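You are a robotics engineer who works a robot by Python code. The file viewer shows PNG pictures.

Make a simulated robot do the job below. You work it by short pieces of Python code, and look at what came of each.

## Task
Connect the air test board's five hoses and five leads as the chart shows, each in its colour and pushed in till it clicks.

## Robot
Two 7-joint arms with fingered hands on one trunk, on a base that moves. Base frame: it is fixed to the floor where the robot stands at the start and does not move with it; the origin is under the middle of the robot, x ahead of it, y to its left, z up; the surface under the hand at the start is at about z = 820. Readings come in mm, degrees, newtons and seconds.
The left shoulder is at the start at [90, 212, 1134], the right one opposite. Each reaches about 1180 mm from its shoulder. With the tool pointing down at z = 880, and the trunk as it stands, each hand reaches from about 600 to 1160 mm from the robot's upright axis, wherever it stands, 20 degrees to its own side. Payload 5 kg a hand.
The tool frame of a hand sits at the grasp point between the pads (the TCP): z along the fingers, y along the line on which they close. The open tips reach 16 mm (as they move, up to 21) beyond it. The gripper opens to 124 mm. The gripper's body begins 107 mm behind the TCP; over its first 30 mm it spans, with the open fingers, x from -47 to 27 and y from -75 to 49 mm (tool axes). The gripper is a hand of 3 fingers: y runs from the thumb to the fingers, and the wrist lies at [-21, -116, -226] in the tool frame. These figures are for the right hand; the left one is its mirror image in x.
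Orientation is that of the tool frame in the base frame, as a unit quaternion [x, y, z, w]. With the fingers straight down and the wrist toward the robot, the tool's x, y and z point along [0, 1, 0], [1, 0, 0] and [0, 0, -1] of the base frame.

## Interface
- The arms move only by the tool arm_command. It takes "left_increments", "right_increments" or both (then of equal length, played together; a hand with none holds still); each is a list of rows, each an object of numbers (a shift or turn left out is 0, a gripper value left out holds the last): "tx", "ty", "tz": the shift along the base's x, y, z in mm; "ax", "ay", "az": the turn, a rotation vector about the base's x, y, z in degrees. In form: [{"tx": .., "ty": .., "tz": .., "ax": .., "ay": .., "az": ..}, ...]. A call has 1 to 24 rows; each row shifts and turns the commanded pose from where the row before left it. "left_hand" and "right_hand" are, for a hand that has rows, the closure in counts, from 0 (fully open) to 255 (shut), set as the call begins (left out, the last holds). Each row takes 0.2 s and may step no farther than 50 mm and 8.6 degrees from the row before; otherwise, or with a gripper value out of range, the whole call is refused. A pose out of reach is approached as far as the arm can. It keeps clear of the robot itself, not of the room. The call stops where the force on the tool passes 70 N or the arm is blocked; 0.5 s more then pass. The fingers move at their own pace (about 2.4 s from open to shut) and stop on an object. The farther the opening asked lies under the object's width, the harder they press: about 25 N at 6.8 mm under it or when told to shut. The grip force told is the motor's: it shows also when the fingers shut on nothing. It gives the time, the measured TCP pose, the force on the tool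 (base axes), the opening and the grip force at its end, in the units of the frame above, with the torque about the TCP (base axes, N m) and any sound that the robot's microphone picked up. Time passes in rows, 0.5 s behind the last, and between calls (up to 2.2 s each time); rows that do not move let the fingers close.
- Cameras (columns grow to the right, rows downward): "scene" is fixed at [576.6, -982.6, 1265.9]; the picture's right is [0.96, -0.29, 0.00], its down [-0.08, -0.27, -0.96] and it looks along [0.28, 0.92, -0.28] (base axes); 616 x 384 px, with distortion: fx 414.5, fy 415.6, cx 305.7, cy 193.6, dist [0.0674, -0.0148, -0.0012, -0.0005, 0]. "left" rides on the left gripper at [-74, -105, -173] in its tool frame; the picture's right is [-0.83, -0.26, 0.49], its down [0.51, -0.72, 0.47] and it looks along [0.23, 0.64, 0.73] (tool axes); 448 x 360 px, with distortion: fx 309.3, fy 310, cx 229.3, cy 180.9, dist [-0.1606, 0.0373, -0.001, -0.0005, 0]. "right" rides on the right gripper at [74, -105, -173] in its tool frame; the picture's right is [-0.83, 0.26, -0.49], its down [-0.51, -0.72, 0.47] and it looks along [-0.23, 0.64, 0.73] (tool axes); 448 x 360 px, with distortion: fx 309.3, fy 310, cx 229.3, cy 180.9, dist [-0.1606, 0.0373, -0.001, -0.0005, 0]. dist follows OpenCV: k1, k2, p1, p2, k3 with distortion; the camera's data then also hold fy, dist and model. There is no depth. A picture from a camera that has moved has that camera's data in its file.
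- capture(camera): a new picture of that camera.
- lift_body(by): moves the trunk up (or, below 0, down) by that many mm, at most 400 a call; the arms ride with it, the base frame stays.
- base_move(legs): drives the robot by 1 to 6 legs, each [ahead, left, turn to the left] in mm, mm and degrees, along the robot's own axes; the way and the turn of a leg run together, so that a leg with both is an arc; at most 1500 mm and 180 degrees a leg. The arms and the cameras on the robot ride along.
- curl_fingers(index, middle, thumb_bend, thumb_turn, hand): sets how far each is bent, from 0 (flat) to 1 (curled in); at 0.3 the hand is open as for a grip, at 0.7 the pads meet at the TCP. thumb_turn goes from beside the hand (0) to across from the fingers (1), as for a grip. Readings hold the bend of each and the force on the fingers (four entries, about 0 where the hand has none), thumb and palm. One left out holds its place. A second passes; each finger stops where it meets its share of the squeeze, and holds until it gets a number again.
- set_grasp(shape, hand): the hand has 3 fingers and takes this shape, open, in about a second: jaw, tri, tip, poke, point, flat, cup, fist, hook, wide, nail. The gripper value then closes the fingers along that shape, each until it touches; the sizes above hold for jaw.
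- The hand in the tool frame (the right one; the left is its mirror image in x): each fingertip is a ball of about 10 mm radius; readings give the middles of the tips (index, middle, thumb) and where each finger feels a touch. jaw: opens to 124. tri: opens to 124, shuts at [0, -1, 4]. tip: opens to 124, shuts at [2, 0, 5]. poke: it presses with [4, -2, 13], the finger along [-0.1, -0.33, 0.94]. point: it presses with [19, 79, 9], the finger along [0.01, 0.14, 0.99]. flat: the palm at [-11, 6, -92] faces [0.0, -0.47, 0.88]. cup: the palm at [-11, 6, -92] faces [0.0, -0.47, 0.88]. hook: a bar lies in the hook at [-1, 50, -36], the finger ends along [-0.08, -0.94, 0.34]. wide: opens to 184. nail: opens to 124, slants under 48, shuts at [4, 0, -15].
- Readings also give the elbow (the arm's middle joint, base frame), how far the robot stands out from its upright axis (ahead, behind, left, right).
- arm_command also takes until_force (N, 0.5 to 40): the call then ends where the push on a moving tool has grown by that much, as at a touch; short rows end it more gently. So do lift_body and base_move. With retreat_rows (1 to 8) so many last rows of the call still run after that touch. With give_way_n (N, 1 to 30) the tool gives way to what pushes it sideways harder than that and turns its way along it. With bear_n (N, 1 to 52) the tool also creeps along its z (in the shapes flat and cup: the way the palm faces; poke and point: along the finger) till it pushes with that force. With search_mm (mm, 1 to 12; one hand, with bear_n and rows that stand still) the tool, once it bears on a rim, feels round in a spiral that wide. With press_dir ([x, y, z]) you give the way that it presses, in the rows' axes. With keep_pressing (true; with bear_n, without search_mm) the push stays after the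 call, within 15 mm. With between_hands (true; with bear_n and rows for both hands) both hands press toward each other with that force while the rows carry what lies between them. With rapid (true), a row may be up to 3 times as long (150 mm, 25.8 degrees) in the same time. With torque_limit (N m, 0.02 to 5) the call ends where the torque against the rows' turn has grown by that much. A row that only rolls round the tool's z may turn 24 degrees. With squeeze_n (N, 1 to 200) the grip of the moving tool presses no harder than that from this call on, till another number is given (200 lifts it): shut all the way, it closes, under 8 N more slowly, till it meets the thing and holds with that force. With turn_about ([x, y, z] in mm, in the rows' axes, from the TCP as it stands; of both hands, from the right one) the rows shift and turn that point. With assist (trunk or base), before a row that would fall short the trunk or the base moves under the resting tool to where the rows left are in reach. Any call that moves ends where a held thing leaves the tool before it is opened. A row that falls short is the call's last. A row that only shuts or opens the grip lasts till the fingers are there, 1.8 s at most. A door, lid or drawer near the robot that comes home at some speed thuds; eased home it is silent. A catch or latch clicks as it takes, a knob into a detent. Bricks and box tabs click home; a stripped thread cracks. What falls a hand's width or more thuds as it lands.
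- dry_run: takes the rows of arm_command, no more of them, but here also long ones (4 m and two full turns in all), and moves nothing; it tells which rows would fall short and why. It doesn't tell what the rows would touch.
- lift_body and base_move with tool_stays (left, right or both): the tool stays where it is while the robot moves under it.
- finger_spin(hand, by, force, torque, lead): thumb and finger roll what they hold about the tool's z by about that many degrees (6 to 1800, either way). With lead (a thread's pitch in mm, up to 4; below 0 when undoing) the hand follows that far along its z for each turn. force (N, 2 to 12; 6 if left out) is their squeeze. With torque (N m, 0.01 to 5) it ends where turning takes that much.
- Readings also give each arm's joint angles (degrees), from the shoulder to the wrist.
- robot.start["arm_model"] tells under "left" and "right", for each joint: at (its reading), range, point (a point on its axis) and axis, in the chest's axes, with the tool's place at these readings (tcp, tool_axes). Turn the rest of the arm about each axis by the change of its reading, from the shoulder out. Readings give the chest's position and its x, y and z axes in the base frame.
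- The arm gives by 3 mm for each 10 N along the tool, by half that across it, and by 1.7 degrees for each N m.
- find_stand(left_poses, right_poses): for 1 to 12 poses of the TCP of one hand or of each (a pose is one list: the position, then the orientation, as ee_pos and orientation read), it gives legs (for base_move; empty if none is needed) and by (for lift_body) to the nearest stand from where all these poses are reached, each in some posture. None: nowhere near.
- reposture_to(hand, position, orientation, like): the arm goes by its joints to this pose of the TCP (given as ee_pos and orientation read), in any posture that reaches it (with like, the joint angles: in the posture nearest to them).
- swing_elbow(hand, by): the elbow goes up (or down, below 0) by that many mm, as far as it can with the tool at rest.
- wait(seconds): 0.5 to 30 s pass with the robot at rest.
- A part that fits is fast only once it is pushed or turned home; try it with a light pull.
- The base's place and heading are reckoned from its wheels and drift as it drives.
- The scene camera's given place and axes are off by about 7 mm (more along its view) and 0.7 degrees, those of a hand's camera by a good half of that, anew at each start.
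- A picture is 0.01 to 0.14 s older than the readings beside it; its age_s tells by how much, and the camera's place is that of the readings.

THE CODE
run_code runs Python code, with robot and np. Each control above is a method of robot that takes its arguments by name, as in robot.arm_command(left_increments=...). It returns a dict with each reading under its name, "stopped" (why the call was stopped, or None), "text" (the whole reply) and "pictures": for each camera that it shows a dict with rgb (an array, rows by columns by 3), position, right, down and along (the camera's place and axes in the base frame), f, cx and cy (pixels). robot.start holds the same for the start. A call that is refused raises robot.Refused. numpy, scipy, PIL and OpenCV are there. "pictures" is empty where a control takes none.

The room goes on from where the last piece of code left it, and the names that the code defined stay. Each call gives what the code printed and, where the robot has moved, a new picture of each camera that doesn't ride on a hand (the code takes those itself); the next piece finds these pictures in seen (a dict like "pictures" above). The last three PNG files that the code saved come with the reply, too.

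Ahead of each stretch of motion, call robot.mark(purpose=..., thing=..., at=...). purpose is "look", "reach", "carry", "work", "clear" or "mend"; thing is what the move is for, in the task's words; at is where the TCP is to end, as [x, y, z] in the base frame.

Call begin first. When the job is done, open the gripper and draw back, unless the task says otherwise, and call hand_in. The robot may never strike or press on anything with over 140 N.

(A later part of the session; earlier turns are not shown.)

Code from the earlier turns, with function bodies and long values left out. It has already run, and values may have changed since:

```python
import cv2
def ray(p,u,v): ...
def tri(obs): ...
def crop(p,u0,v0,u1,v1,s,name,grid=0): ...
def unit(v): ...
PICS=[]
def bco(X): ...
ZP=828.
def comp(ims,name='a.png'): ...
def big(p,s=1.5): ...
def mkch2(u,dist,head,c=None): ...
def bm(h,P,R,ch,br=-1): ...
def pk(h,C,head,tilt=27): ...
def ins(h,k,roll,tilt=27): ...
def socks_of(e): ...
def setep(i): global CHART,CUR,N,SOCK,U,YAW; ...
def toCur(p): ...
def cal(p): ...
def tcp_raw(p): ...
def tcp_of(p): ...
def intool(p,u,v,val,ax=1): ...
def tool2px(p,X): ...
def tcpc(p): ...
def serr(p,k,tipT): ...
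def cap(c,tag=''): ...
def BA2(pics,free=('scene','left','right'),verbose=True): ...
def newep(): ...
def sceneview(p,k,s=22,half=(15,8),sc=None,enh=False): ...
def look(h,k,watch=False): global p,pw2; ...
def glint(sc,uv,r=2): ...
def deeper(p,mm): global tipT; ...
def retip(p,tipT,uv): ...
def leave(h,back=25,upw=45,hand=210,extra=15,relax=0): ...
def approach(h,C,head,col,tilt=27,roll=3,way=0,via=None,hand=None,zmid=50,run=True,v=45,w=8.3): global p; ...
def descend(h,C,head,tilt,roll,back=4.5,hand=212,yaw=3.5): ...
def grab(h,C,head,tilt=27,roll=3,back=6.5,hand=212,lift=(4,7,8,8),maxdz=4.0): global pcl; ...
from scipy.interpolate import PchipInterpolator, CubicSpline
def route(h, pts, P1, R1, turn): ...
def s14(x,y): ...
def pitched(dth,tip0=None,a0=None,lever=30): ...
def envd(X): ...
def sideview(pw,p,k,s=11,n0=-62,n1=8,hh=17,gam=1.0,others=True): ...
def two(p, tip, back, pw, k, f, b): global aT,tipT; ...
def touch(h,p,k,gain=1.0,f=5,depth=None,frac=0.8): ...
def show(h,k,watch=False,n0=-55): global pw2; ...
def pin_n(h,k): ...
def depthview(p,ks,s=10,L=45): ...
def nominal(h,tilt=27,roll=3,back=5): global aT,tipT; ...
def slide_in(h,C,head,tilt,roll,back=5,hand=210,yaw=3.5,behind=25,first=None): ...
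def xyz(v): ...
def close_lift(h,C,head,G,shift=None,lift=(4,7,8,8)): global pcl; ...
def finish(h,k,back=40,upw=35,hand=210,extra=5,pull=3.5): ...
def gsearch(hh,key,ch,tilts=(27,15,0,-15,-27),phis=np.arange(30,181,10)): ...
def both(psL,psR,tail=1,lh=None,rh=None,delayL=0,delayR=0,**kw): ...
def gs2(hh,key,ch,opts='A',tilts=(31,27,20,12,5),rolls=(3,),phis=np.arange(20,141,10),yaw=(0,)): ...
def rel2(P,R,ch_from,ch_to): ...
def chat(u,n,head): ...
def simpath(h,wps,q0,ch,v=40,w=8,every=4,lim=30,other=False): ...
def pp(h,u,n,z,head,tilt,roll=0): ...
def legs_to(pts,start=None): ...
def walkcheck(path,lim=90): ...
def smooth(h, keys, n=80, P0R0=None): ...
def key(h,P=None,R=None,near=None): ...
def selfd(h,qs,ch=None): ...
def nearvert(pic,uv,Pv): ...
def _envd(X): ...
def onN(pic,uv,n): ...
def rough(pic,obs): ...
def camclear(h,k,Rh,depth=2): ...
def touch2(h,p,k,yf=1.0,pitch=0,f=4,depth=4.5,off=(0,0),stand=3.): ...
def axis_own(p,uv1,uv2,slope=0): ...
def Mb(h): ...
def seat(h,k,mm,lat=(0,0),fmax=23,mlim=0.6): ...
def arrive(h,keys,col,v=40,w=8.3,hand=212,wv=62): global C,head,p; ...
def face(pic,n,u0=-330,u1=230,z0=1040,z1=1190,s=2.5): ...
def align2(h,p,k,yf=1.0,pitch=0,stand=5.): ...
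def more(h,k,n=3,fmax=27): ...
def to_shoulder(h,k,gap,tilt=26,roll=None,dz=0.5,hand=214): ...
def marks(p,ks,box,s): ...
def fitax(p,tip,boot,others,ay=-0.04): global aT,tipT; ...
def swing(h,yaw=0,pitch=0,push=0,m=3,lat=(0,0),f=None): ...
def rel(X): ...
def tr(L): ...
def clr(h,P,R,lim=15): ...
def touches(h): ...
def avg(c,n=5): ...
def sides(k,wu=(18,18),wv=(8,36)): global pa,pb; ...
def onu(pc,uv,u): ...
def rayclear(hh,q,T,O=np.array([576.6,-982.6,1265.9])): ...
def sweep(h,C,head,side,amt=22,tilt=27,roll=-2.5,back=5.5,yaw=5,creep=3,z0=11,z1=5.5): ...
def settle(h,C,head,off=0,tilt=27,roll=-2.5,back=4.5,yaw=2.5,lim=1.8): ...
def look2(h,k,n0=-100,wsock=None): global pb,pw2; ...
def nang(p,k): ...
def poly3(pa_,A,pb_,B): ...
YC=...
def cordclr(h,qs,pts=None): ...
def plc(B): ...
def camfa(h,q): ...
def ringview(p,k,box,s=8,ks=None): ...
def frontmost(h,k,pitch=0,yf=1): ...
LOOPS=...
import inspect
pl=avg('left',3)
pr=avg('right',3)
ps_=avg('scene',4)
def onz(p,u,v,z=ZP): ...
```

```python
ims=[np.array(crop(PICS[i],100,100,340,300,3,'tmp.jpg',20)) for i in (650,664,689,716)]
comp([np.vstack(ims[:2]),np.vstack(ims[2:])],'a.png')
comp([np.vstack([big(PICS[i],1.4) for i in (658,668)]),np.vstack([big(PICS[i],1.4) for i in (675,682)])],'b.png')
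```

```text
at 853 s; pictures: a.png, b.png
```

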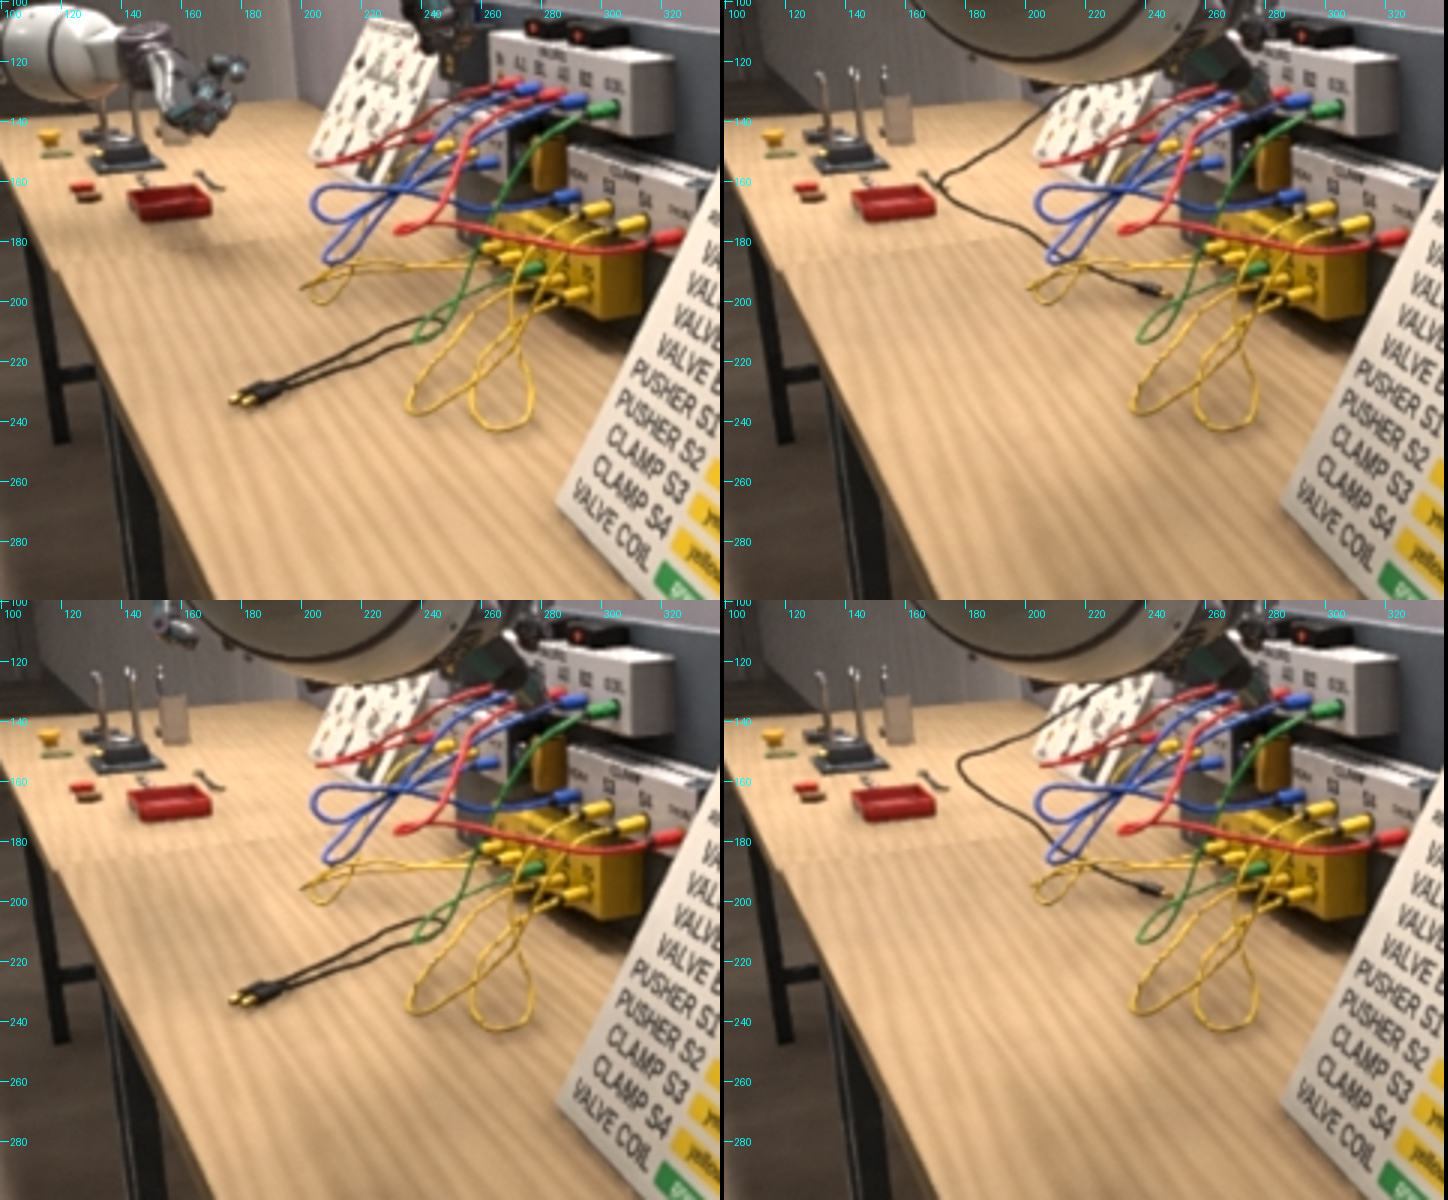

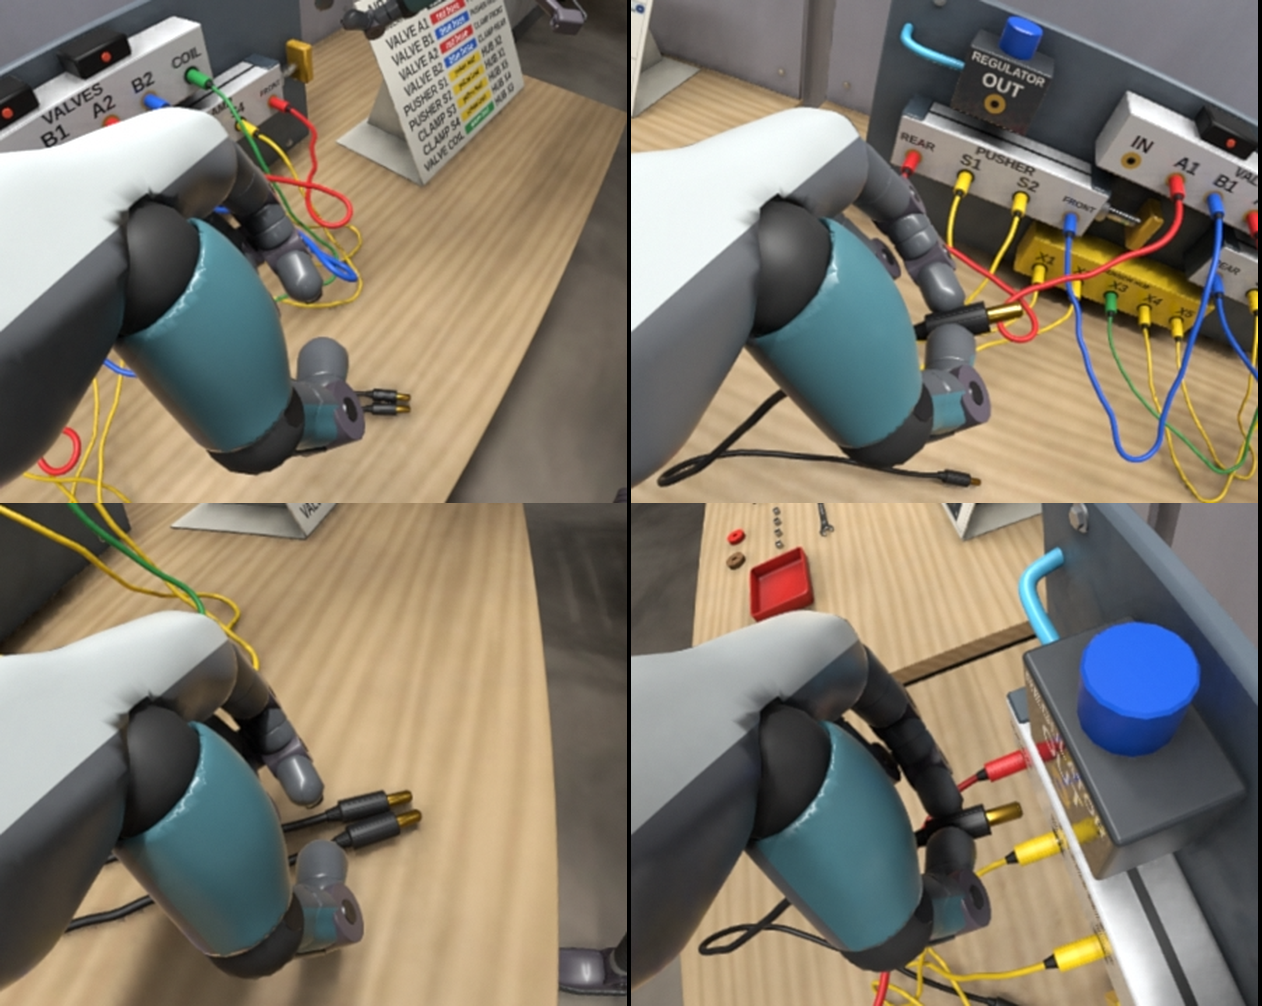

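```python
idx=[i for i in range(380,660) if PICS[i]['cam']=='scene' and PICS[i].get('tag')=='avg']; print(idx)
ims=[]
for i in idx[-20:]:
    im=np.array(crop(PICS[i],110,100,350,290,2,'tmp.jpg',0)); cv2.putText(im,str(i),(5,20),0,.7,(0,255,255),2); ims.append(im)
while len(ims)%3: ims.append(ims[-1]*0)
half=[ims[:9],ims[9:21]]
for nm_,hh in zip('ab',half):
    if hh: comp([np.vstack([np.hstack(hh[j:j+3]) for j in range(0,len(hh),3)])],nm_+'.png')
```

```text
[381, 402, 415, 429, 456, 469, 493, 512, 548, 579, 605, 624, 650]
at 853 s; pictures: a.png, b.png
```

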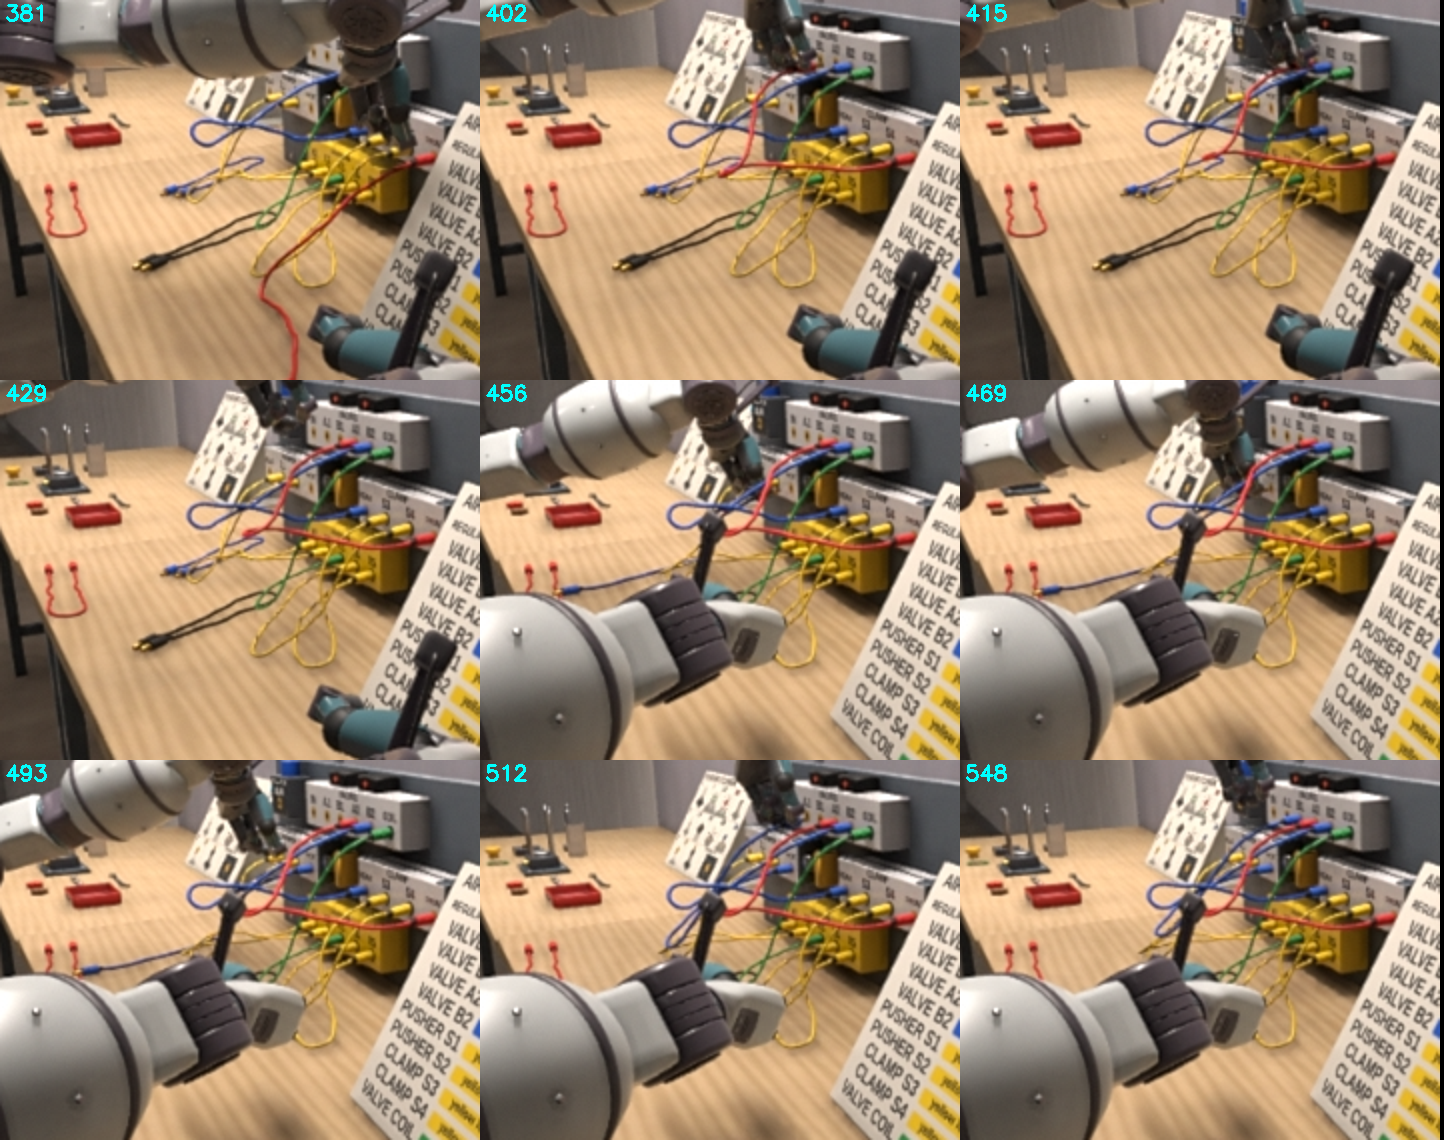

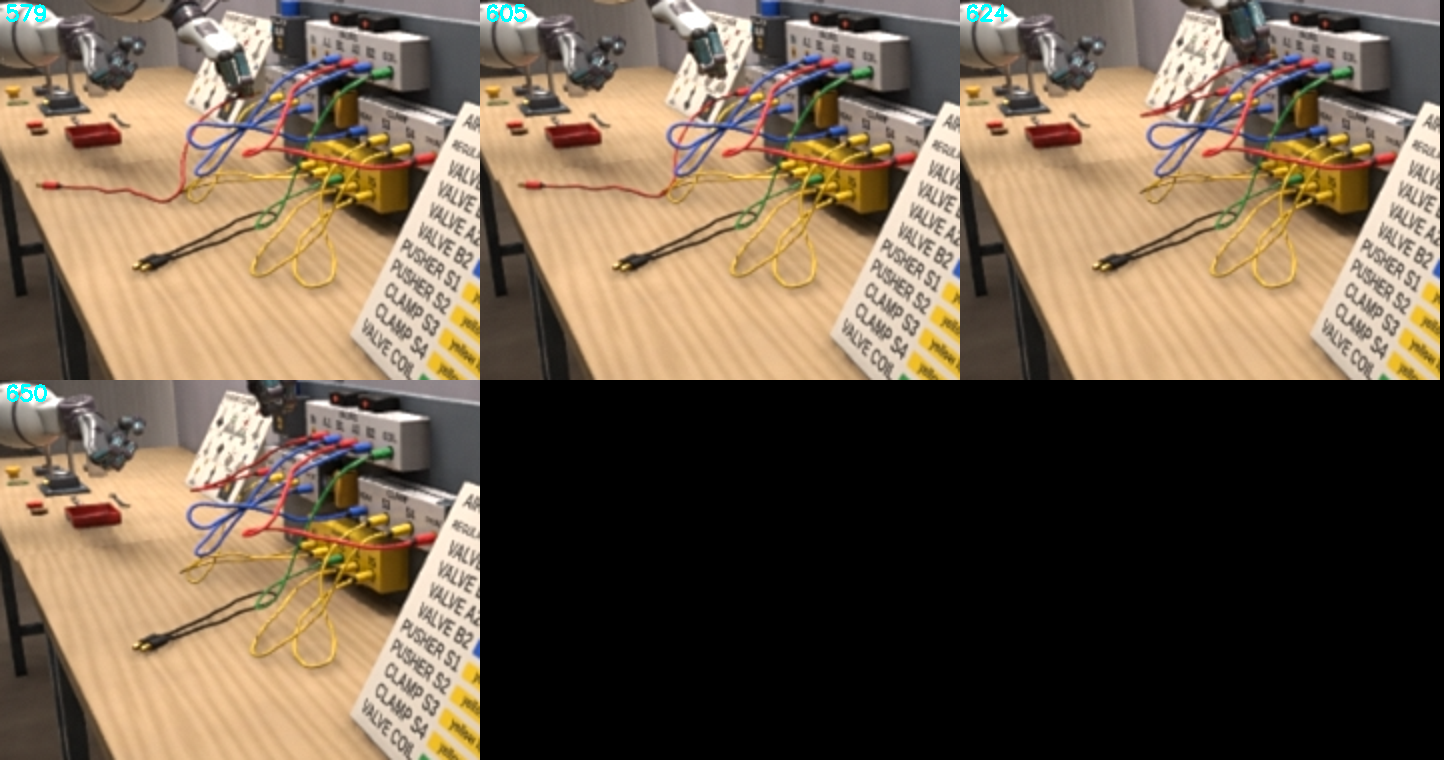

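```python
SCb=np.array([(228,127),(219,133.5),(210,138.5),(202,143),(193,147),(186,150),(180,151.5),(177.7,155),(180,160),(185,164),(190,167.5),(198,171),(203,174),(210,181.5),(215,184.5),(222,188),(228,191.5),(237,194.5),(245,197)])
def densify(A,n=20):
    A=np.array(A,float); return np.vstack([np.linspace(A[i],A[i+1],n,endpoint=False) for i in range(len(A)-1)]+[A[-1:]])
def cross_pts(pa,pts,pb,curve,tol=1.0):
    ca,cb=cal(pa),cal(pb); D=densify(curve); rb=np.array([ray(cb,*x) for x in D]); out=[]
    for px in pts:
        da=ray(ca,*px); nrm=unit(np.cross(da,cb['position']-ca['position'])); s=rb@nrm; res=[]
        js=list(np.nonzero(s[:-1]*s[1:]<=0)[0])
        if not js: js=[np.argmin(abs(s))]
        for j in js:
            X,e=tri([(ca,*px),(cb,*D[j])]); res.append((bco(X)[0].round().tolist(),D[j].round().tolist(),round(float(abs(s[j])*400),1)))
        print(px,res); out.append(res)
    return out
o1=cross_pts(pl,[(130,305),(117,311),(100,310),(90,310),(86,305),(92,298),(105,293),(119,293),(210,328),(225,337),(247,346),(264,353),(272,356)],ps_,SCb)
o2=cross_pts(pr,[(82,72),(65,60),(45,51),(20,42),(0,36)],ps_,SCb)
print(bco(cal(pl)['position']),bco(cal(ps_)['position']))
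```

```text
(130, 305) [([-250.0, -199.0, 1012.0], [198.0, 145.0], 0.1), ([-265.0, -238.0, 938.0], [188.0, 166.0], 0.1)]
(117, 311) [([-249.0, -217.0, 1006.0], [193.0, 147.0], 0.2), ([-260.0, -251.0, 950.0], [184.0, 163.0], 0.1)]
(100, 310) [([-257.0, -244.0, 996.0], [185.0, 150.0], 0.2), ([-263.0, -264.0, 966.0], [180.0, 159.0], 0.0)]
(90, 310) [([-260.0, -259.0, 993.0], [181.0, 151.0], 0.1), ([-263.0, -269.0, 980.0], [178.0, 155.0], 0.1)]
(86, 305) [([-266.0, -261.0, 993.0], [180.0, 152.0], 1.2)]
(92, 298) [([-274.0, -257.0, 990.0], [180.0, 151.0], 0.1), ([-277.0, -266.0, 978.0], [178.0, 155.0], 0.2)]
(105, 293) [([-274.0, -237.0, 993.0], [186.0, 150.0], 0.1), ([-283.0, -259.0, 959.0], [180.0, 160.0], 0.0)]
(119, 293) [([-268.0, -215.0, 1002.0], [192.0, 147.0], 0.1), ([-282.0, -247.0, 946.0], [184.0, 163.0], 0.0)]
(210, 328) [([-207.0, -108.0, 1068.0], [226.0, 129.0], 0.1), ([-218.0, -161.0, 871.0], [214.0, 184.0], 0.2)]
(225, 337) [([-201.0, -146.0, 862.0], [220.0, 187.0], 0.3)]
(247, 346) [([-182.0, -123.0, 846.0], [228.0, 192.0], 0.1)]
(264, 353) [([-167.0, -103.0, 838.0], [235.0, 194.0], 0.0)]
(272, 356) [([-160.0, -94.0, 835.0], [238.0, 195.0], 0.1)]
(82, 72) [([150.0, -219.0, 1125.0], [228.0, 127.0], 3.3)]
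(65, 60) [([-43.0, -154.0, 1098.0], [228.0, 127.0], 1.9)]
(45, 51) [([-325.0, -78.0, 1046.0], [224.0, 130.0], 0.1)]
(20, 42) [([-289.0, -132.0, 1029.0], [213.0, 137.0], 0.0), ([2039.0, -808.0, 1481.0], [210.0, 182.0], 0.1)]
(0, 36) [([-167.0, -191.0, 1039.0], [206.0, 141.0], 0.2), ([13241.0, -3480.0, 4004.0], [193.0, 169.0], 0.1)]
[[-193.20988086  -43.70533248 1306.48254617]] [[1220.429425   -577.93626766 1262.97505254]]
at 853 s; pictures: none, as the robot has not moved
```

```python
import time
from scipy.spatial.transform import Rotation as Rot
class Rod:
    # units: mm; hose weight 1 per mm; EI=Lg^3
    def __init__(s,Lg=230,mp=60,mu=0.7,tors=0.8,L=533,Nn=27,Rh=24,turn=188,free=True,sock=(-250,-36,1083),roll=0):
        s.l=L/Nn; s.N=Nn; s.EI=Lg**3; s.mp=mp; s.mu=mu; s.x0=np.array(sock,float)
        arc=Rh*np.radians(turn); e=(np.arange(Nn+2)-.5)*s.l; c=np.clip((e-(L-arc)/2)/arc,0,1); ang=np.diff(c)*np.radians(turn)
        s.rest=Rot.from_rotvec(np.c_[0*ang,ang,0*ang]).as_matrix()
        s.K=np.tile(np.array([tors,1,1.])*s.EI/s.l,(Nn+1,1)); s.K[0,1:]*=2; s.K[-1]*=2
        if free: s.K[0,0]*=.01
        s.R0=np.c_[[0,-1,0],[1,0,0],[0,0,1.]]@Rot.from_rotvec([np.radians(roll),0,0]).as_matrix()
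        s.Q=s.rest.copy(); s.w=np.r_[0,np.full(Nn,s.l),mp/2,mp/2]; s.rad=np.r_[np.full(Nn+1,3.),7.5,7.5]
        s.fk(); s.anc=s.X[:,:2].copy(); s.Nf=np.zeros(Nn+3)
    def fk(s):
        R=s.R0; F=[]
        for q in s.Q: R=R@q; F.append(R)
        s.F=np.array(F); d=s.F[:,:,0]; X=s.x0+np.vstack([[0,0,0],np.cumsum(d[:-1]*s.l,0)])
        s.X=np.vstack([X,X[-1]+8*d[-1],X[-1]+36*d[-1]])
    def step(s,pin=None,obs=None,it=6,damp=.02,cap=12):
        n=s.N+1; X=s.X
        for _ in range(it):
            X=s.X; D=X[:,None]-X[None,:n]; M=(np.arange(n+2)[:,None]>np.arange(n)[None])
            J=np.stack([np.cross(s.F[None,:,:,a],D)*M[...,None] for a in range(3)],2).reshape(n+2,3*n,3).transpose(0,2,1)
            f=np.zeros((n+2,3)); W=np.zeros((n+2,3,3)); f[:,2]-=s.w; W+=damp*np.eye(3)
            pen=821+s.rad-X[:,2]; kc=60.; on=pen>0; Nf=kc*np.maximum(pen,0); f[:,2]+=Nf; W[:,2,2]+=kc*(pen>-.3)
            s.Nf=.5*s.Nf+.5*np.minimum(Nf,600)
            sl=X[:,:2]-s.anc; wt=s.mu*s.Nf/np.maximum(np.linalg.norm(sl,axis=1),.3); f[:,:2]-=wt[:,None]*sl; W[:,0,0]+=wt; W[:,1,1]+=wt
            if pin:
                for j,T,Wm in pin: f[j]+=Wm@(T-X[j]); W[j]+=Wm
            if obs is not None:
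                Cn,rr=obs
                for t in(0,.5):
                    Y=X[:-1]*(1-t)+X[1:]*t; dd=Y[:,None]-Cn[None]; ds=np.linalg.norm(dd,axis=2); pn=rr[None]+s.rad[:-1,None]-ds
                    for j,o in zip(*np.nonzero(pn>0)):
                        nv=dd[j,o]/ds[j,o]
                        for jj,a in((j,1-t),(j+1,t)): f[jj]+=a*60*pn[j,o]*nv; W[jj]+=a*60*np.outer(nv,nv)
            e=Rot.from_matrix(s.rest.transpose(0,2,1)@s.Q).as_rotvec()
            g=np.einsum('jak,ja->k',J,f)-(s.K*e).ravel(); H=np.diag(s.K.ravel()+.15*s.EI/s.l)+J.reshape(-1,3*n).T@(W@J).reshape(-1,3*n)
            dq=np.linalg.solve(H,g); mv=np.abs(J@dq).max(); dq*=min(1,cap/(mv+1e-9))
            s.Q=s.Q@Rot.from_rotvec(dq.reshape(n,3)).as_matrix(); s.fk()
        sl=s.X[:,:2]-s.anc; m=np.linalg.norm(sl,axis=1); s.anc=np.where((s.Nf>.5)[:,None],s.X[:,:2]-sl*np.minimum(1,.3/(m+1e-9))[:,None],s.X[:,:2]); return mv
    def copy(s):
        import copy; return copy.deepcopy(s)
OBS=np.array([(-250,-199,1012),(-249,-217,1006),(-257,-244,996),(-260,-259,993),(-277,-266,978),(-283,-259,959),(-282,-247,946),(-218,-161,871),(-201,-146,862),(-182,-123,846),(-160,-94,835)],float)
t0=time.time()
for Lg in(170,200,240,290):
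  for mp in(40,120,250):
    rd=Rod(Lg,mp,mu=0.)
    for i in range(40): mv=rd.step()
    print(Lg,mp,round(mv,2),rd.X[[6,11,13,15,20,27,29]][:,1:].round().tolist(),rd.Nf.sum().round())
print(time.time()-t0)
```

```text
170 40 0.0 [[-141.0, 1033.0], [-222.0, 977.0], [-249.0, 952.0], [-231.0, 920.0], [-135.0, 901.0], [-9.0, 844.0], [23.0, 828.0]] 32.0
170 120 0.0 [[-141.0, 1033.0], [-221.0, 976.0], [-249.0, 951.0], [-230.0, 919.0], [-134.0, 900.0], [-9.0, 842.0], [24.0, 827.0]] 106.0
170 250 0.0 [[-140.0, 1032.0], [-220.0, 975.0], [-248.0, 950.0], [-230.0, 917.0], [-134.0, 898.0], [-8.0, 840.0], [25.0, 825.0]] 227.0
200 40 0.0 [[-148.0, 1047.0], [-238.0, 1007.0], [-268.0, 986.0], [-252.0, 953.0], [-155.0, 936.0], [-28.0, 883.0], [5.0, 868.0]] 0.0
200 120 0.0 [[-147.0, 1046.0], [-238.0, 1006.0], [-269.0, 987.0], [-255.0, 952.0], [-161.0, 923.0], [-45.0, 849.0], [-16.0, 828.0]] 39.0
200 250 0.0 [[-147.0, 1045.0], [-237.0, 1005.0], [-268.0, 985.0], [-254.0, 951.0], [-161.0, 922.0], [-45.0, 847.0], [-15.0, 826.0]] 159.0
240 40 0.0 [[-152.0, 1061.0], [-247.0, 1035.0], [-279.0, 1016.0], [-262.0, 984.0], [-163.0, 980.0], [-27.0, 957.0], [8.0, 950.0]] 0.0
240 120 0.0 [[-152.0, 1060.0], [-248.0, 1038.0], [-281.0, 1022.0], [-269.0, 987.0], [-173.0, 963.0], [-50.0, 901.0], [-18.0, 884.0]] 0.0
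240 250 0.0 [[-151.0, 1057.0], [-247.0, 1034.0], [-281.0, 1020.0], [-272.0, 984.0], [-182.0, 943.0], [-78.0, 853.0], [-52.0, 828.0]] 17.0
290 40 0.0 [[-154.0, 1070.0], [-251.0, 1054.0], [-283.0, 1037.0], [-266.0, 1005.0], [-168.0, 1010.0], [-29.0, 1005.0], [6.0, 1004.0]] 0.0
290 120 0.0 [[-154.0, 1070.0], [-252.0, 1059.0], [-285.0, 1044.0], [-272.0, 1010.0], [-174.0, 999.0], [-40.0, 965.0], [-5.0, 955.0]] 0.0
290 250 0.0 [[-154.0, 1070.0], [-252.0, 1061.0], [-287.0, 1049.0], [-277.0, 1013.0], [-183.0, 984.0], [-62.0, 917.0], [-32.0, 898.0]] 0.0
3.4790642261505127
at 853 s; pictures: none, as the robot has not moved
```

```python
CUR_=np.array([(-250,-36,1083),(-250,-75,1072),(-250,-130,1044),(-250,-199,1012),(-249,-217,1006),(-257,-244,996),(-260,-259,993),(-269,-267,986),(-277,-266,978),(-283,-259,959),(-282,-247,946),(-218,-161,871),(-201,-146,862),(-182,-123,846),(-160,-94,832)],float)
def resamp(A,n):
    s=np.r_[0,np.cumsum(np.linalg.norm(np.diff(A,axis=0),axis=1))]; return np.array([np.interp(np.linspace(0,s[-1],n),s,A[:,i]) for i in range(3)]).T,s[-1]
XO,Ltot=resamp(CUR_,28); print(Ltot)
def init(rd,XT):
    X0=rd.X[:28].copy()
    for t in np.r_[np.linspace(.1,1,10),1,1,1]:
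        rd.step(pin=[(j,X0[j]*(1-t)+XT[j]*t,np.eye(3)*5) for j in range(1,28)])
    return rd
fits=[]
for Lg in(170,190,215):
  for mp in(60,150,300):
    for turn in(130,160,188):
      for mu in(.5,1.):
        rd=init(Rod(Lg,mp,mu=mu,turn=turn),XO)
        for i in range(25): mv=rd.step()
        e=np.sqrt(((rd.X[:28]-XO)**2).sum(1).mean()); fits.append((round(e,1),Lg,mp,turn,mu,rd.X[-1].round().tolist(),rd.X[13].round().tolist()))
for f_ in sorted(fits)[:25]: print(f_)
```

```text
534.9716050937723
(np.float64(15.7), 190, 60, 130, 0.5, [-155.0, -46.0, 825.0], [-282.0, -267.0, 985.0])
(np.float64(16.5), 190, 150, 130, 0.5, [-165.0, -47.0, 824.0], [-282.0, -269.0, 988.0])
(np.float64(17.5), 190, 300, 130, 0.5, [-174.0, -45.0, 821.0], [-280.0, -270.0, 990.0])
(np.float64(19.1), 190, 150, 160, 0.5, [-159.0, -51.0, 825.0], [-284.0, -269.0, 991.0])
(np.float64(19.8), 190, 300, 160, 0.5, [-170.0, -48.0, 823.0], [-281.0, -270.0, 992.0])
(np.float64(19.8), 215, 300, 130, 0.5, [-171.0, -47.0, 822.0], [-267.0, -274.0, 996.0])
(np.float64(20.0), 215, 150, 130, 0.5, [-165.0, -47.0, 824.0], [-267.0, -273.0, 995.0])
(np.float64(20.1), 215, 60, 130, 0.5, [-159.0, -49.0, 826.0], [-268.0, -273.0, 995.0])
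(np.float64(20.5), 190, 60, 160, 0.5, [-154.0, -37.0, 827.0], [-278.0, -265.0, 980.0])
(np.float64(20.6), 170, 150, 130, 0.5, [-165.0, -46.0, 824.0], [-297.0, -262.0, 980.0])
(np.float64(21.6), 170, 300, 130, 0.5, [-180.0, -43.0, 821.0], [-292.0, -265.0, 984.0])
(np.float64(21.9), 170, 150, 160, 0.5, [-158.0, -51.0, 824.0], [-301.0, -262.0, 983.0])
(np.float64(21.9), 190, 60, 160, 1.0, [-169.0, -51.0, 826.0], [-282.0, -272.0, 996.0])
(np.float64(22.0), 190, 300, 188, 0.5, [-161.0, -54.0, 824.0], [-283.0, -268.0, 992.0])
(np.float64(22.3), 170, 300, 160, 0.5, [-169.0, -49.0, 822.0], [-297.0, -264.0, 986.0])
(np.float64(22.3), 190, 150, 160, 1.0, [-172.0, -53.0, 825.0], [-283.0, -272.0, 998.0])
(np.float64(22.3), 190, 150, 188, 0.5, [-156.0, -54.0, 826.0], [-283.0, -267.0, 991.0])
(np.float64(22.5), 170, 60, 130, 0.5, [-147.0, -38.0, 825.0], [-295.0, -255.0, 967.0])
(np.float64(23.0), 215, 300, 160, 0.5, [-170.0, -49.0, 824.0], [-267.0, -274.0, 998.0])
(np.float64(23.1), 170, 60, 160, 1.0, [-167.0, -51.0, 826.0], [-298.0, -265.0, 989.0])
(np.float64(23.2), 215, 150, 160, 0.5, [-162.0, -50.0, 826.0], [-268.0, -274.0, 998.0])
(np.float64(23.4), 190, 150, 188, 1.0, [-162.0, -54.0, 826.0], [-282.0, -269.0, 994.0])
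(np.float64(23.7), 190, 300, 188, 1.0, [-168.0, -56.0, 824.0], [-283.0, -270.0, 996.0])
(np.float64(23.8), 170, 150, 160, 1.0, [-172.0, -53.0, 824.0], [-298.0, -267.0, 992.0])
(np.float64(24.5), 190, 300, 160, 1.0, [-185.0, -52.0, 822.0], [-279.0, -274.0, 1002.0])
at 853 s; pictures: none, as the robot has not moved
```

```python
PAR=[(190,60,130,.5),(190,150,160,.6),(190,150,188,1.),(200,60,160,.8),(190,100,188,.5)]
BASE=[]
for Lg,mp,turn,mu in PAR:
    rd=init(Rod(Lg,mp,mu=mu,turn=turn),XO); BASE.append(rd)
def dirv(hdg,slope):
    a,b=np.radians([hdg,slope]); return np.array([-np.sin(a)*np.cos(b),np.cos(a)*np.cos(b),-np.sin(b)])
def drive(rd,j,keys,n=24,log=None):
    d=unit(rd.X[j+1]-rd.X[j]); k0=np.r_[(rd.X[j]+rd.X[j+1])/2,np.degrees(np.arctan2(-d[0],d[1])),-np.degrees(np.arcsin(d[2]))]
    K=np.vstack([k0,keys]); s=np.r_[0,np.cumsum(np.linalg.norm(np.diff(K,axis=0),axis=1))]; f=PchipInterpolator(s,K)
    for t in np.r_[np.linspace(0,s[-1],n),s[-1],s[-1]]:
        x=f(t); d=dirv(x[3],x[4]); rd.step(pin=[(j,x[:3]-d*rd.l/2,np.eye(3)*400),(j+1,x[:3]+d*rd.l/2,np.eye(3)*400)])
        if log is not None: log.append(rd.X.copy())
    return rd
def state(rd):
    d=rd.X[-1]-rd.X[-3]; return rd.X[-2].round().tolist(),round(np.degrees(np.arctan2(-d[0],d[1]))),'hp',rd.X[13].round().tolist()
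for nm_,keys in dict(h110=[(-270,-270,920,-70,35),(-250,-290,890,-110,25)],h150=[(-270,-270,920,-70,35),(-260,-290,900,-110,30),(-260,-260,865,-150,20)],h180=[(-270,-270,920,-70,35),(-260,-290,900,-110,30),(-260,-260,875,-150,25),(-250,-230,850,-180,15)]).items():
    print(nm_)
    for b in BASE:
        rd=drive(b.copy(),19,keys); s1=state(rd)
        for i in range(40): rd.step()
        print('  held',s1,' free',state(rd))
```

```text
h110
  held ([-136.0, -215.0, 828.0], -40, 'hp', [-323.0, -255.0, 983.0])  free ([-123.0, -187.0, 837.0], -75, 'hp', [-335.0, -256.0, 996.0])
  held ([-172.0, -187.0, 824.0], -17, 'hp', [-315.0, -260.0, 991.0])  free ([-182.0, -170.0, 842.0], -64, 'hp', [-332.0, -271.0, 1045.0])
  held ([-178.0, -174.0, 829.0], -16, 'hp', [-308.0, -263.0, 997.0])  free ([-188.0, -155.0, 846.0], -66, 'hp', [-322.0, -271.0, 1044.0])
  held ([-176.0, -185.0, 824.0], -16, 'hp', [-312.0, -263.0, 994.0])  free ([-185.0, -169.0, 845.0], -58, 'hp', [-317.0, -278.0, 1056.0])
  held ([-109.0, -280.0, 831.0], -76, 'hp', [-329.0, -242.0, 971.0])  free ([-193.0, -41.0, 843.0], -22, 'hp', [-266.0, -264.0, 978.0])
h150
  held ([-113.0, -276.0, 828.0], -85, 'hp', [-345.0, -207.0, 937.0])  free ([-104.0, -264.0, 837.0], -102, 'hp', [-341.0, -242.0, 977.0])
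  held ([-136.0, -193.0, 824.0], -43, 'hp', [-339.0, -225.0, 953.0])  free ([-139.0, -178.0, 840.0], -76, 'hp', [-337.0, -258.0, 1009.0])
  held ([-116.0, -235.0, 828.0], -66, 'hp', [-342.0, -214.0, 945.0])  free ([-115.0, -208.0, 842.0], -97, 'hp', [-335.0, -244.0, 986.0])
  held ([-145.0, -182.0, 823.0], -37, 'hp', [-336.0, -232.0, 959.0])  free ([-148.0, -167.0, 844.0], -67, 'hp', [-322.0, -271.0, 1026.0])
  held ([-131.0, -335.0, 828.0], -114, 'hp', [-340.0, -191.0, 926.0])  free ([-193.0, -41.0, 843.0], -22, 'hp', [-266.0, -264.0, 978.0])
h180
  held ([-120.0, -309.0, 827.0], -113, 'hp', [-333.0, -157.0, 903.0])  free ([-108.0, -297.0, 837.0], -112, 'hp', [-342.0, -237.0, 971.0])
  held ([-103.0, -214.0, 825.0], -68, 'hp', [-341.0, -187.0, 920.0])  free ([-102.0, -203.0, 839.0], -88, 'hp', [-330.0, -249.0, 982.0])
  held ([-119.0, -177.0, 824.0], -46, 'hp', [-339.0, -196.0, 927.0])  free ([-122.0, -162.0, 843.0], -80, 'hp', [-323.0, -254.0, 992.0])
  held ([-109.0, -189.0, 824.0], -59, 'hp', [-340.0, -201.0, 929.0])  free ([-110.0, -145.0, 842.0], -66, 'hp', [-304.0, -264.0, 993.0])
  held ([-126.0, -318.0, 827.0], -116, 'hp', [-327.0, -152.0, 900.0])  free ([-193.0, -41.0, 843.0], -22, 'hp', [-266.0, -264.0, 978.0])
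at 853 s; pictures: none, as the robot has not moved
```

```python
def step(s,pin=None,obs=None,it=8,damp=.02,cap=15):
    n=s.N+1; prev=getattr(s,'v',np.zeros(n+2))
    for k_ in range(it):
        X=s.X; D=X[:,None]-X[None,:n]; M=(np.arange(n+2)[:,None]>np.arange(n)[None])
        J=np.stack([np.cross(s.F[None,:,:,a],D)*M[...,None] for a in range(3)],2).reshape(n+2,3*n,3).transpose(0,2,1)
        f=np.zeros((n+2,3)); W=np.zeros((n+2,3,3)); f[:,2]-=s.w; W+=damp*np.eye(3)
        pen=821+s.rad-X[:,2]; kc=25.; Nf=kc*np.maximum(pen,0); f[:,2]+=Nf; W[:,2,2]+=kc*(pen>-.2)
        s.Nf=.5*s.Nf+.5*np.minimum(Nf,400)
        sl=X[:,:2]-s.anc; m=np.linalg.norm(sl,axis=1); wt=s.mu*s.Nf/np.maximum(m,1.); f[:,:2]-=wt[:,None]*sl
        uu=sl/(m[:,None]+1e-9); W[:,:2,:2]+=wt[:,None,None]*(np.eye(2)-.8*(m>.95)[:,None,None]*uu[:,:,None]*uu[:,None,:])
        if pin:
            for j,T,Wm in pin: f[j]+=Wm@(T-X[j]); W[j]+=Wm
        if obs is not None:
            Cn,rr=obs
            for t in(0,.5):
                Y=X[:-1]*(1-t)+X[1:]*t; dd=Y[:,None]-Cn[None]; ds=np.linalg.norm(dd,axis=2); pn=rr[None]+s.rad[:-1,None]-ds
                for j,o in zip(*np.nonzero(pn>0)):
                    nv=dd[j,o]/ds[j,o]
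                    for jj,a in((j,1-t),(j+1,t)): f[jj]+=a*60*pn[j,o]*nv; W[jj]+=a*60*np.outer(nv,nv)
        e=Rot.from_matrix(s.rest.transpose(0,2,1)@s.Q).as_rotvec()
        g=np.einsum('jak,ja->k',J,f)-(s.K*e).ravel(); H=np.diag(s.K.ravel()+.1*s.EI/s.l)+J.reshape(-1,3*n).T@(W@J).reshape(-1,3*n)
        dq=np.linalg.solve(H,g); mv=np.abs(J@dq).max(); dq*=min(1,cap/(mv+1e-9))
        s.Q=s.Q@Rot.from_rotvec(dq.reshape(n,3)).as_matrix(); s.fk()
    sl=s.X[:,:2]-s.anc; m=np.linalg.norm(sl,axis=1); s.anc=np.where((s.Nf>.5)[:,None],s.X[:,:2]-sl*np.minimum(1,1./(m+1e-9))[:,None],s.X[:,:2]); return mv
Rod.step=step
def init(rd,XT):
    X0=rd.X[:28].copy(); mu=rd.mu; rd.mu=0
    for t in np.r_[np.linspace(.1,1,10),1,1,1]:
        rd.step(pin=[(j,X0[j]*(1-t)+XT[j]*t,np.eye(3)*5) for j in range(1,28)],it=5)
    rd.mu=mu; return rd
fits=[]
for Lg in(180,205):
  for mp in(50,120,250):
    for turn in(130,188):
      for mu in(.5,1.):
        rd=init(Rod(Lg,mp,mu=mu,turn=turn),XO)
        for i in range(20): mv=rd.step()
        e=np.sqrt(((rd.X[:28]-XO)**2).sum(1).mean()); fits.append((round(e,1),Lg,mp,turn,mu,state(rd),rd.Nf.sum().round()))
for f_ in sorted(fits): print(f_)
```

```text
(np.float64(20.0), 180, 50, 130, 0.5, ([-152.0, -63.0, 831.0], -36, 'hp', [-287.0, -257.0, 968.0]), np.float64(166.0))
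(np.float64(21.9), 205, 250, 188, 0.5, ([-165.0, -66.0, 840.0], -34, 'hp', [-270.0, -267.0, 987.0]), np.float64(129.0))
(np.float64(26.2), 180, 120, 188, 0.5, ([-142.0, -61.0, 839.0], -44, 'hp', [-284.0, -253.0, 965.0]), np.float64(85.0))
(np.float64(32.2), 205, 120, 188, 1.0, ([-210.0, -52.0, 844.0], -16, 'hp', [-261.0, -272.0, 994.0]), np.float64(27.0))
(np.float64(33.1), 180, 50, 188, 1.0, ([-185.0, -32.0, 842.0], -25, 'hp', [-269.0, -257.0, 967.0]), np.float64(24.0))
(np.float64(34.1), 180, 120, 188, 1.0, ([-126.0, -55.0, 839.0], -46, 'hp', [-278.0, -247.0, 953.0]), np.float64(65.0))
(np.float64(37.5), 205, 120, 188, 0.5, ([-231.0, -46.0, 844.0], -7, 'hp', [-255.0, -271.0, 993.0]), np.float64(25.0))
(np.float64(40.2), 205, 50, 130, 0.5, ([-168.0, -18.0, 835.0], -21, 'hp', [-254.0, -251.0, 954.0]), np.float64(80.0))
(np.float64(41.5), 180, 50, 188, 0.5, ([-219.0, -19.0, 842.0], -11, 'hp', [-259.0, -257.0, 965.0]), np.float64(22.0))
(np.float64(44.0), 180, 120, 130, 0.5, ([-262.0, -31.0, 829.0], 2, 'hp', [-251.0, -263.0, 972.0]), np.float64(221.0))
(np.float64(44.8), 205, 120, 130, 0.5, ([-96.0, -59.0, 833.0], -42, 'hp', [-255.0, -250.0, 953.0]), np.float64(132.0))
(np.float64(45.7), 180, 250, 188, 0.5, ([-142.0, -25.0, 835.0], -36, 'hp', [-267.0, -240.0, 942.0]), np.float64(155.0))
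(np.float64(52.2), 205, 50, 130, 1.0, ([-57.0, -151.0, 837.0], -68, 'hp', [-276.0, -258.0, 968.0]), np.float64(78.0))
(np.float64(53.6), 205, 50, 188, 0.5, ([-256.0, -25.0, 881.0], 1, 'hp', [-252.0, -271.0, 992.0]), np.float64(0.0))
(np.float64(53.6), 205, 50, 188, 1.0, ([-256.0, -25.0, 881.0], 1, 'hp', [-252.0, -271.0, 992.0]), np.float64(0.0))
(np.float64(58.3), 180, 250, 130, 0.5, ([-307.0, -99.0, 828.0], 28, 'hp', [-214.0, -277.0, 1010.0]), np.float64(389.0))
(np.float64(60.0), 180, 250, 188, 1.0, ([-118.0, -231.0, 834.0], -108, 'hp', [-345.0, -228.0, 970.0]), np.float64(195.0))
(np.float64(61.8), 180, 50, 130, 1.0, ([-308.0, -106.0, 833.0], 30, 'hp', [-210.0, -279.0, 1018.0]), np.float64(227.0))
(np.float64(64.0), 205, 250, 130, 0.5, ([-81.0, -231.0, 830.0], -89, 'hp', [-308.0, -261.0, 986.0]), np.float64(289.0))
(np.float64(66.4), 205, 120, 130, 1.0, ([-90.0, -238.0, 835.0], -90, 'hp', [-315.0, -262.0, 993.0]), np.float64(186.0))
(np.float64(68.1), 205, 250, 130, 1.0, ([-66.0, -237.0, 831.0], -91, 'hp', [-300.0, -259.0, 978.0]), np.float64(260.0))
(np.float64(68.3), 180, 120, 130, 1.0, ([-301.0, -131.0, 831.0], 34, 'hp', [-201.0, -281.0, 1034.0]), np.float64(333.0))
(np.float64(73.7), 180, 250, 130, 1.0, ([-291.0, -150.0, 828.0], 36, 'hp', [-197.0, -283.0, 1046.0]), np.float64(414.0))
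(np.float64(75.7), 205, 250, 188, 1.0, ([-252.0, -154.0, 841.0], -10, 'hp', [-264.0, -288.0, 1075.0]), np.float64(316.0))
at 853 s; pictures: none, as the robot has not moved
```

```python
def step(s,pin=None,obs=None,it=12,damp=.004,cap=25):
    n=s.N+1; kc=40.; dl=.5; Xs=s.X.copy(); Nl=s.Nf.copy()
    def ener(grad=False):
        X=s.X; e=Rot.from_matrix(s.rest.transpose(0,2,1)@s.Q).as_rotvec(); pen=np.maximum(821+s.rad-X[:,2],0); sl=X[:,:2]-s.anc; m=np.sqrt((sl**2).sum(1)+dl*dl)
        E=.5*(s.K*e*e).sum()+s.w@X[:,2]+.5*kc*pen@pen+s.mu*Nl@m+.5*damp*((X-Xs)**2).sum()
        f=-damp*(X-Xs); f[:,2]+=kc*pen-s.w; f[:,:2]-=(s.mu*Nl/m)[:,None]*sl
        W=np.zeros((n+2,3,3))+damp*np.eye(3); W[:,2,2]+=kc*(821+s.rad-X[:,2]>-.1); uu=sl/m[:,None]; W[:,:2,:2]+=(s.mu*Nl/m)[:,None,None]*(np.eye(2)-.9*uu[:,:,None]*uu[:,None,:])
        for j,T,Wm in pin or []: d=T-X[j]; E+=.5*d@Wm@d; f[j]+=Wm@d; W[j]+=Wm
        if obs is not None:
            Cn,rr=obs
            for t in(0,.33,.67):
                Y=X[:-1]*(1-t)+X[1:]*t; dd=Y[:,None]-Cn[None]; ds=np.linalg.norm(dd,axis=2); pn=rr[None]+s.rad[:-1,None]-ds
                for j,o in zip(*np.nonzero(pn>0)):
                    nv=dd[j,o]/ds[j,o]; E+=30*pn[j,o]**2
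                    for jj,a in((j,1-t),(j+1,t)): f[jj]+=a*60*pn[j,o]*nv; W[jj]+=a*60*np.outer(nv,nv)
        return E,f,W,e,pen
    E,f,W,e,pen=ener(); M=(np.arange(n+2)[:,None]>np.arange(n)[None])
    for k_ in range(it):
        X=s.X; D=X[:,None]-X[None,:n]
        J=np.stack([np.cross(s.F[None,:,:,a],D)*M[...,None] for a in range(3)],2).reshape(n+2,3*n,3).transpose(0,2,1)
        g=np.einsum('jak,ja->k',J,f)-(s.K*e).ravel(); H=np.diag(s.K.ravel()+.05*s.EI/s.l)+J.reshape(-1,3*n).T@(W@J).reshape(-1,3*n)
        dq=np.linalg.solve(H,g); mv=np.abs(J@dq).max(); dq*=min(1,cap/(mv+1e-9)); Q0=s.Q
        for ls in range(6):
            s.Q=Q0@Rot.from_rotvec(dq.reshape(n,3)).as_matrix(); s.fk(); out=ener()
            if out[0]<=E: break
            dq*=.35
        E,f,W,e,pen=out
        if mv<.05: break
    s.Nf=.5*s.Nf+.5*np.minimum(kc*pen,500)
    sl=s.X[:,:2]-s.anc; m=np.linalg.norm(sl,axis=1); s.anc=np.where((Nl>.5)[:,None],s.X[:,:2]-sl*np.minimum(1,2./(m+1e-9))[:,None],s.X[:,:2]); return np.abs(s.X-Xs).max()
Rod.step=step
fits=[]; t0=time.time()
for Lg in(180,205):
  for mp in(50,120,250):
    for turn in(130,188):
      for mu in(.5,1.):
        rd=init(Rod(Lg,mp,mu=mu,turn=turn),XO)
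        for i in range(20): mv=rd.step()
        e=np.sqrt(((rd.X[:28]-XO)**2).sum(1).mean()); fits.append((float(round(e,1)),Lg,mp,turn,mu,state(rd),int(rd.Nf.sum()),float(round(mv,1))))
for f_ in sorted(fits): print(f_)
print(time.time()-t0)
```

```text
(15.6, 205, 250, 130, 0.5, ([-157.0, -82.0, 832.0], -34, 'hp', [-278.0, -270.0, 990.0]), 355, 0.0)
(15.6, 205, 250, 130, 1.0, ([-157.0, -82.0, 832.0], -34, 'hp', [-278.0, -270.0, 990.0]), 355, 0.0)
(16.5, 180, 120, 130, 0.5, ([-156.0, -82.0, 832.0], -40, 'hp', [-298.0, -262.0, 980.0]), 256, 0.0)
(16.6, 180, 50, 130, 1.0, ([-156.0, -82.0, 834.0], -40, 'hp', [-298.0, -262.0, 981.0]), 192, 0.0)
(16.6, 180, 120, 130, 1.0, ([-157.0, -82.0, 832.0], -40, 'hp', [-298.0, -262.0, 981.0]), 257, 0.0)
(16.6, 205, 120, 130, 0.5, ([-156.0, -81.0, 835.0], -34, 'hp', [-277.0, -271.0, 991.0]), 235, 0.0)
(16.7, 180, 250, 130, 0.5, ([-157.0, -83.0, 829.0], -40, 'hp', [-298.0, -261.0, 979.0]), 378, 0.0)
(16.7, 180, 250, 130, 1.0, ([-157.0, -83.0, 829.0], -40, 'hp', [-298.0, -261.0, 980.0]), 378, 0.0)
(16.7, 205, 120, 130, 1.0, ([-156.0, -82.0, 835.0], -34, 'hp', [-278.0, -271.0, 992.0]), 235, 0.0)
(17.2, 205, 50, 130, 0.5, ([-155.0, -80.0, 837.0], -33, 'hp', [-277.0, -271.0, 991.0]), 168, 0.0)
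(17.3, 205, 50, 130, 1.0, ([-156.0, -81.0, 837.0], -34, 'hp', [-277.0, -271.0, 992.0]), 170, 0.0)
(20.6, 180, 250, 188, 0.5, ([-156.0, -81.0, 838.0], -46, 'hp', [-296.0, -260.0, 983.0]), 243, 0.0)
(20.6, 180, 250, 188, 1.0, ([-157.0, -81.0, 838.0], -46, 'hp', [-296.0, -260.0, 983.0]), 243, 0.0)
(21.2, 205, 250, 188, 0.5, ([-157.0, -81.0, 842.0], -40, 'hp', [-277.0, -269.0, 993.0]), 144, 0.0)
(21.2, 205, 250, 188, 1.0, ([-156.0, -81.0, 842.0], -41, 'hp', [-277.0, -269.0, 993.0]), 144, 0.0)
(21.3, 180, 50, 130, 0.5, ([-146.0, -63.0, 834.0], -38, 'hp', [-288.0, -256.0, 966.0]), 163, 0.0)
(21.5, 180, 120, 188, 1.0, ([-156.0, -80.0, 841.0], -46, 'hp', [-296.0, -261.0, 983.0]), 121, 0.0)
(21.8, 180, 120, 188, 0.5, ([-156.0, -69.0, 841.0], -43, 'hp', [-290.0, -259.0, 978.0]), 110, 0.1)
(32.4, 180, 50, 188, 1.0, ([-182.0, -34.0, 842.0], -26, 'hp', [-270.0, -257.0, 967.0]), 25, 1.4)
(32.5, 205, 120, 188, 1.0, ([-211.0, -51.0, 845.0], -16, 'hp', [-260.0, -271.0, 993.0]), 26, 0.0)
(37.7, 205, 120, 188, 0.5, ([-232.0, -45.0, 845.0], -7, 'hp', [-255.0, -271.0, 992.0]), 25, 0.0)
(41.9, 180, 50, 188, 0.5, ([-220.0, -19.0, 842.0], -11, 'hp', [-258.0, -257.0, 965.0]), 22, 0.0)
(52.4, 205, 50, 188, 0.5, ([-250.0, -25.0, 881.0], 0, 'hp', [-250.0, -271.0, 992.0]), 0, 0.0)
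(52.4, 205, 50, 188, 1.0, ([-250.0, -25.0, 881.0], 0, 'hp', [-250.0, -271.0, 992.0]), 0, 0.0)
13.445032596588135
at 853 s; pictures: none, as the robot has not moved
```

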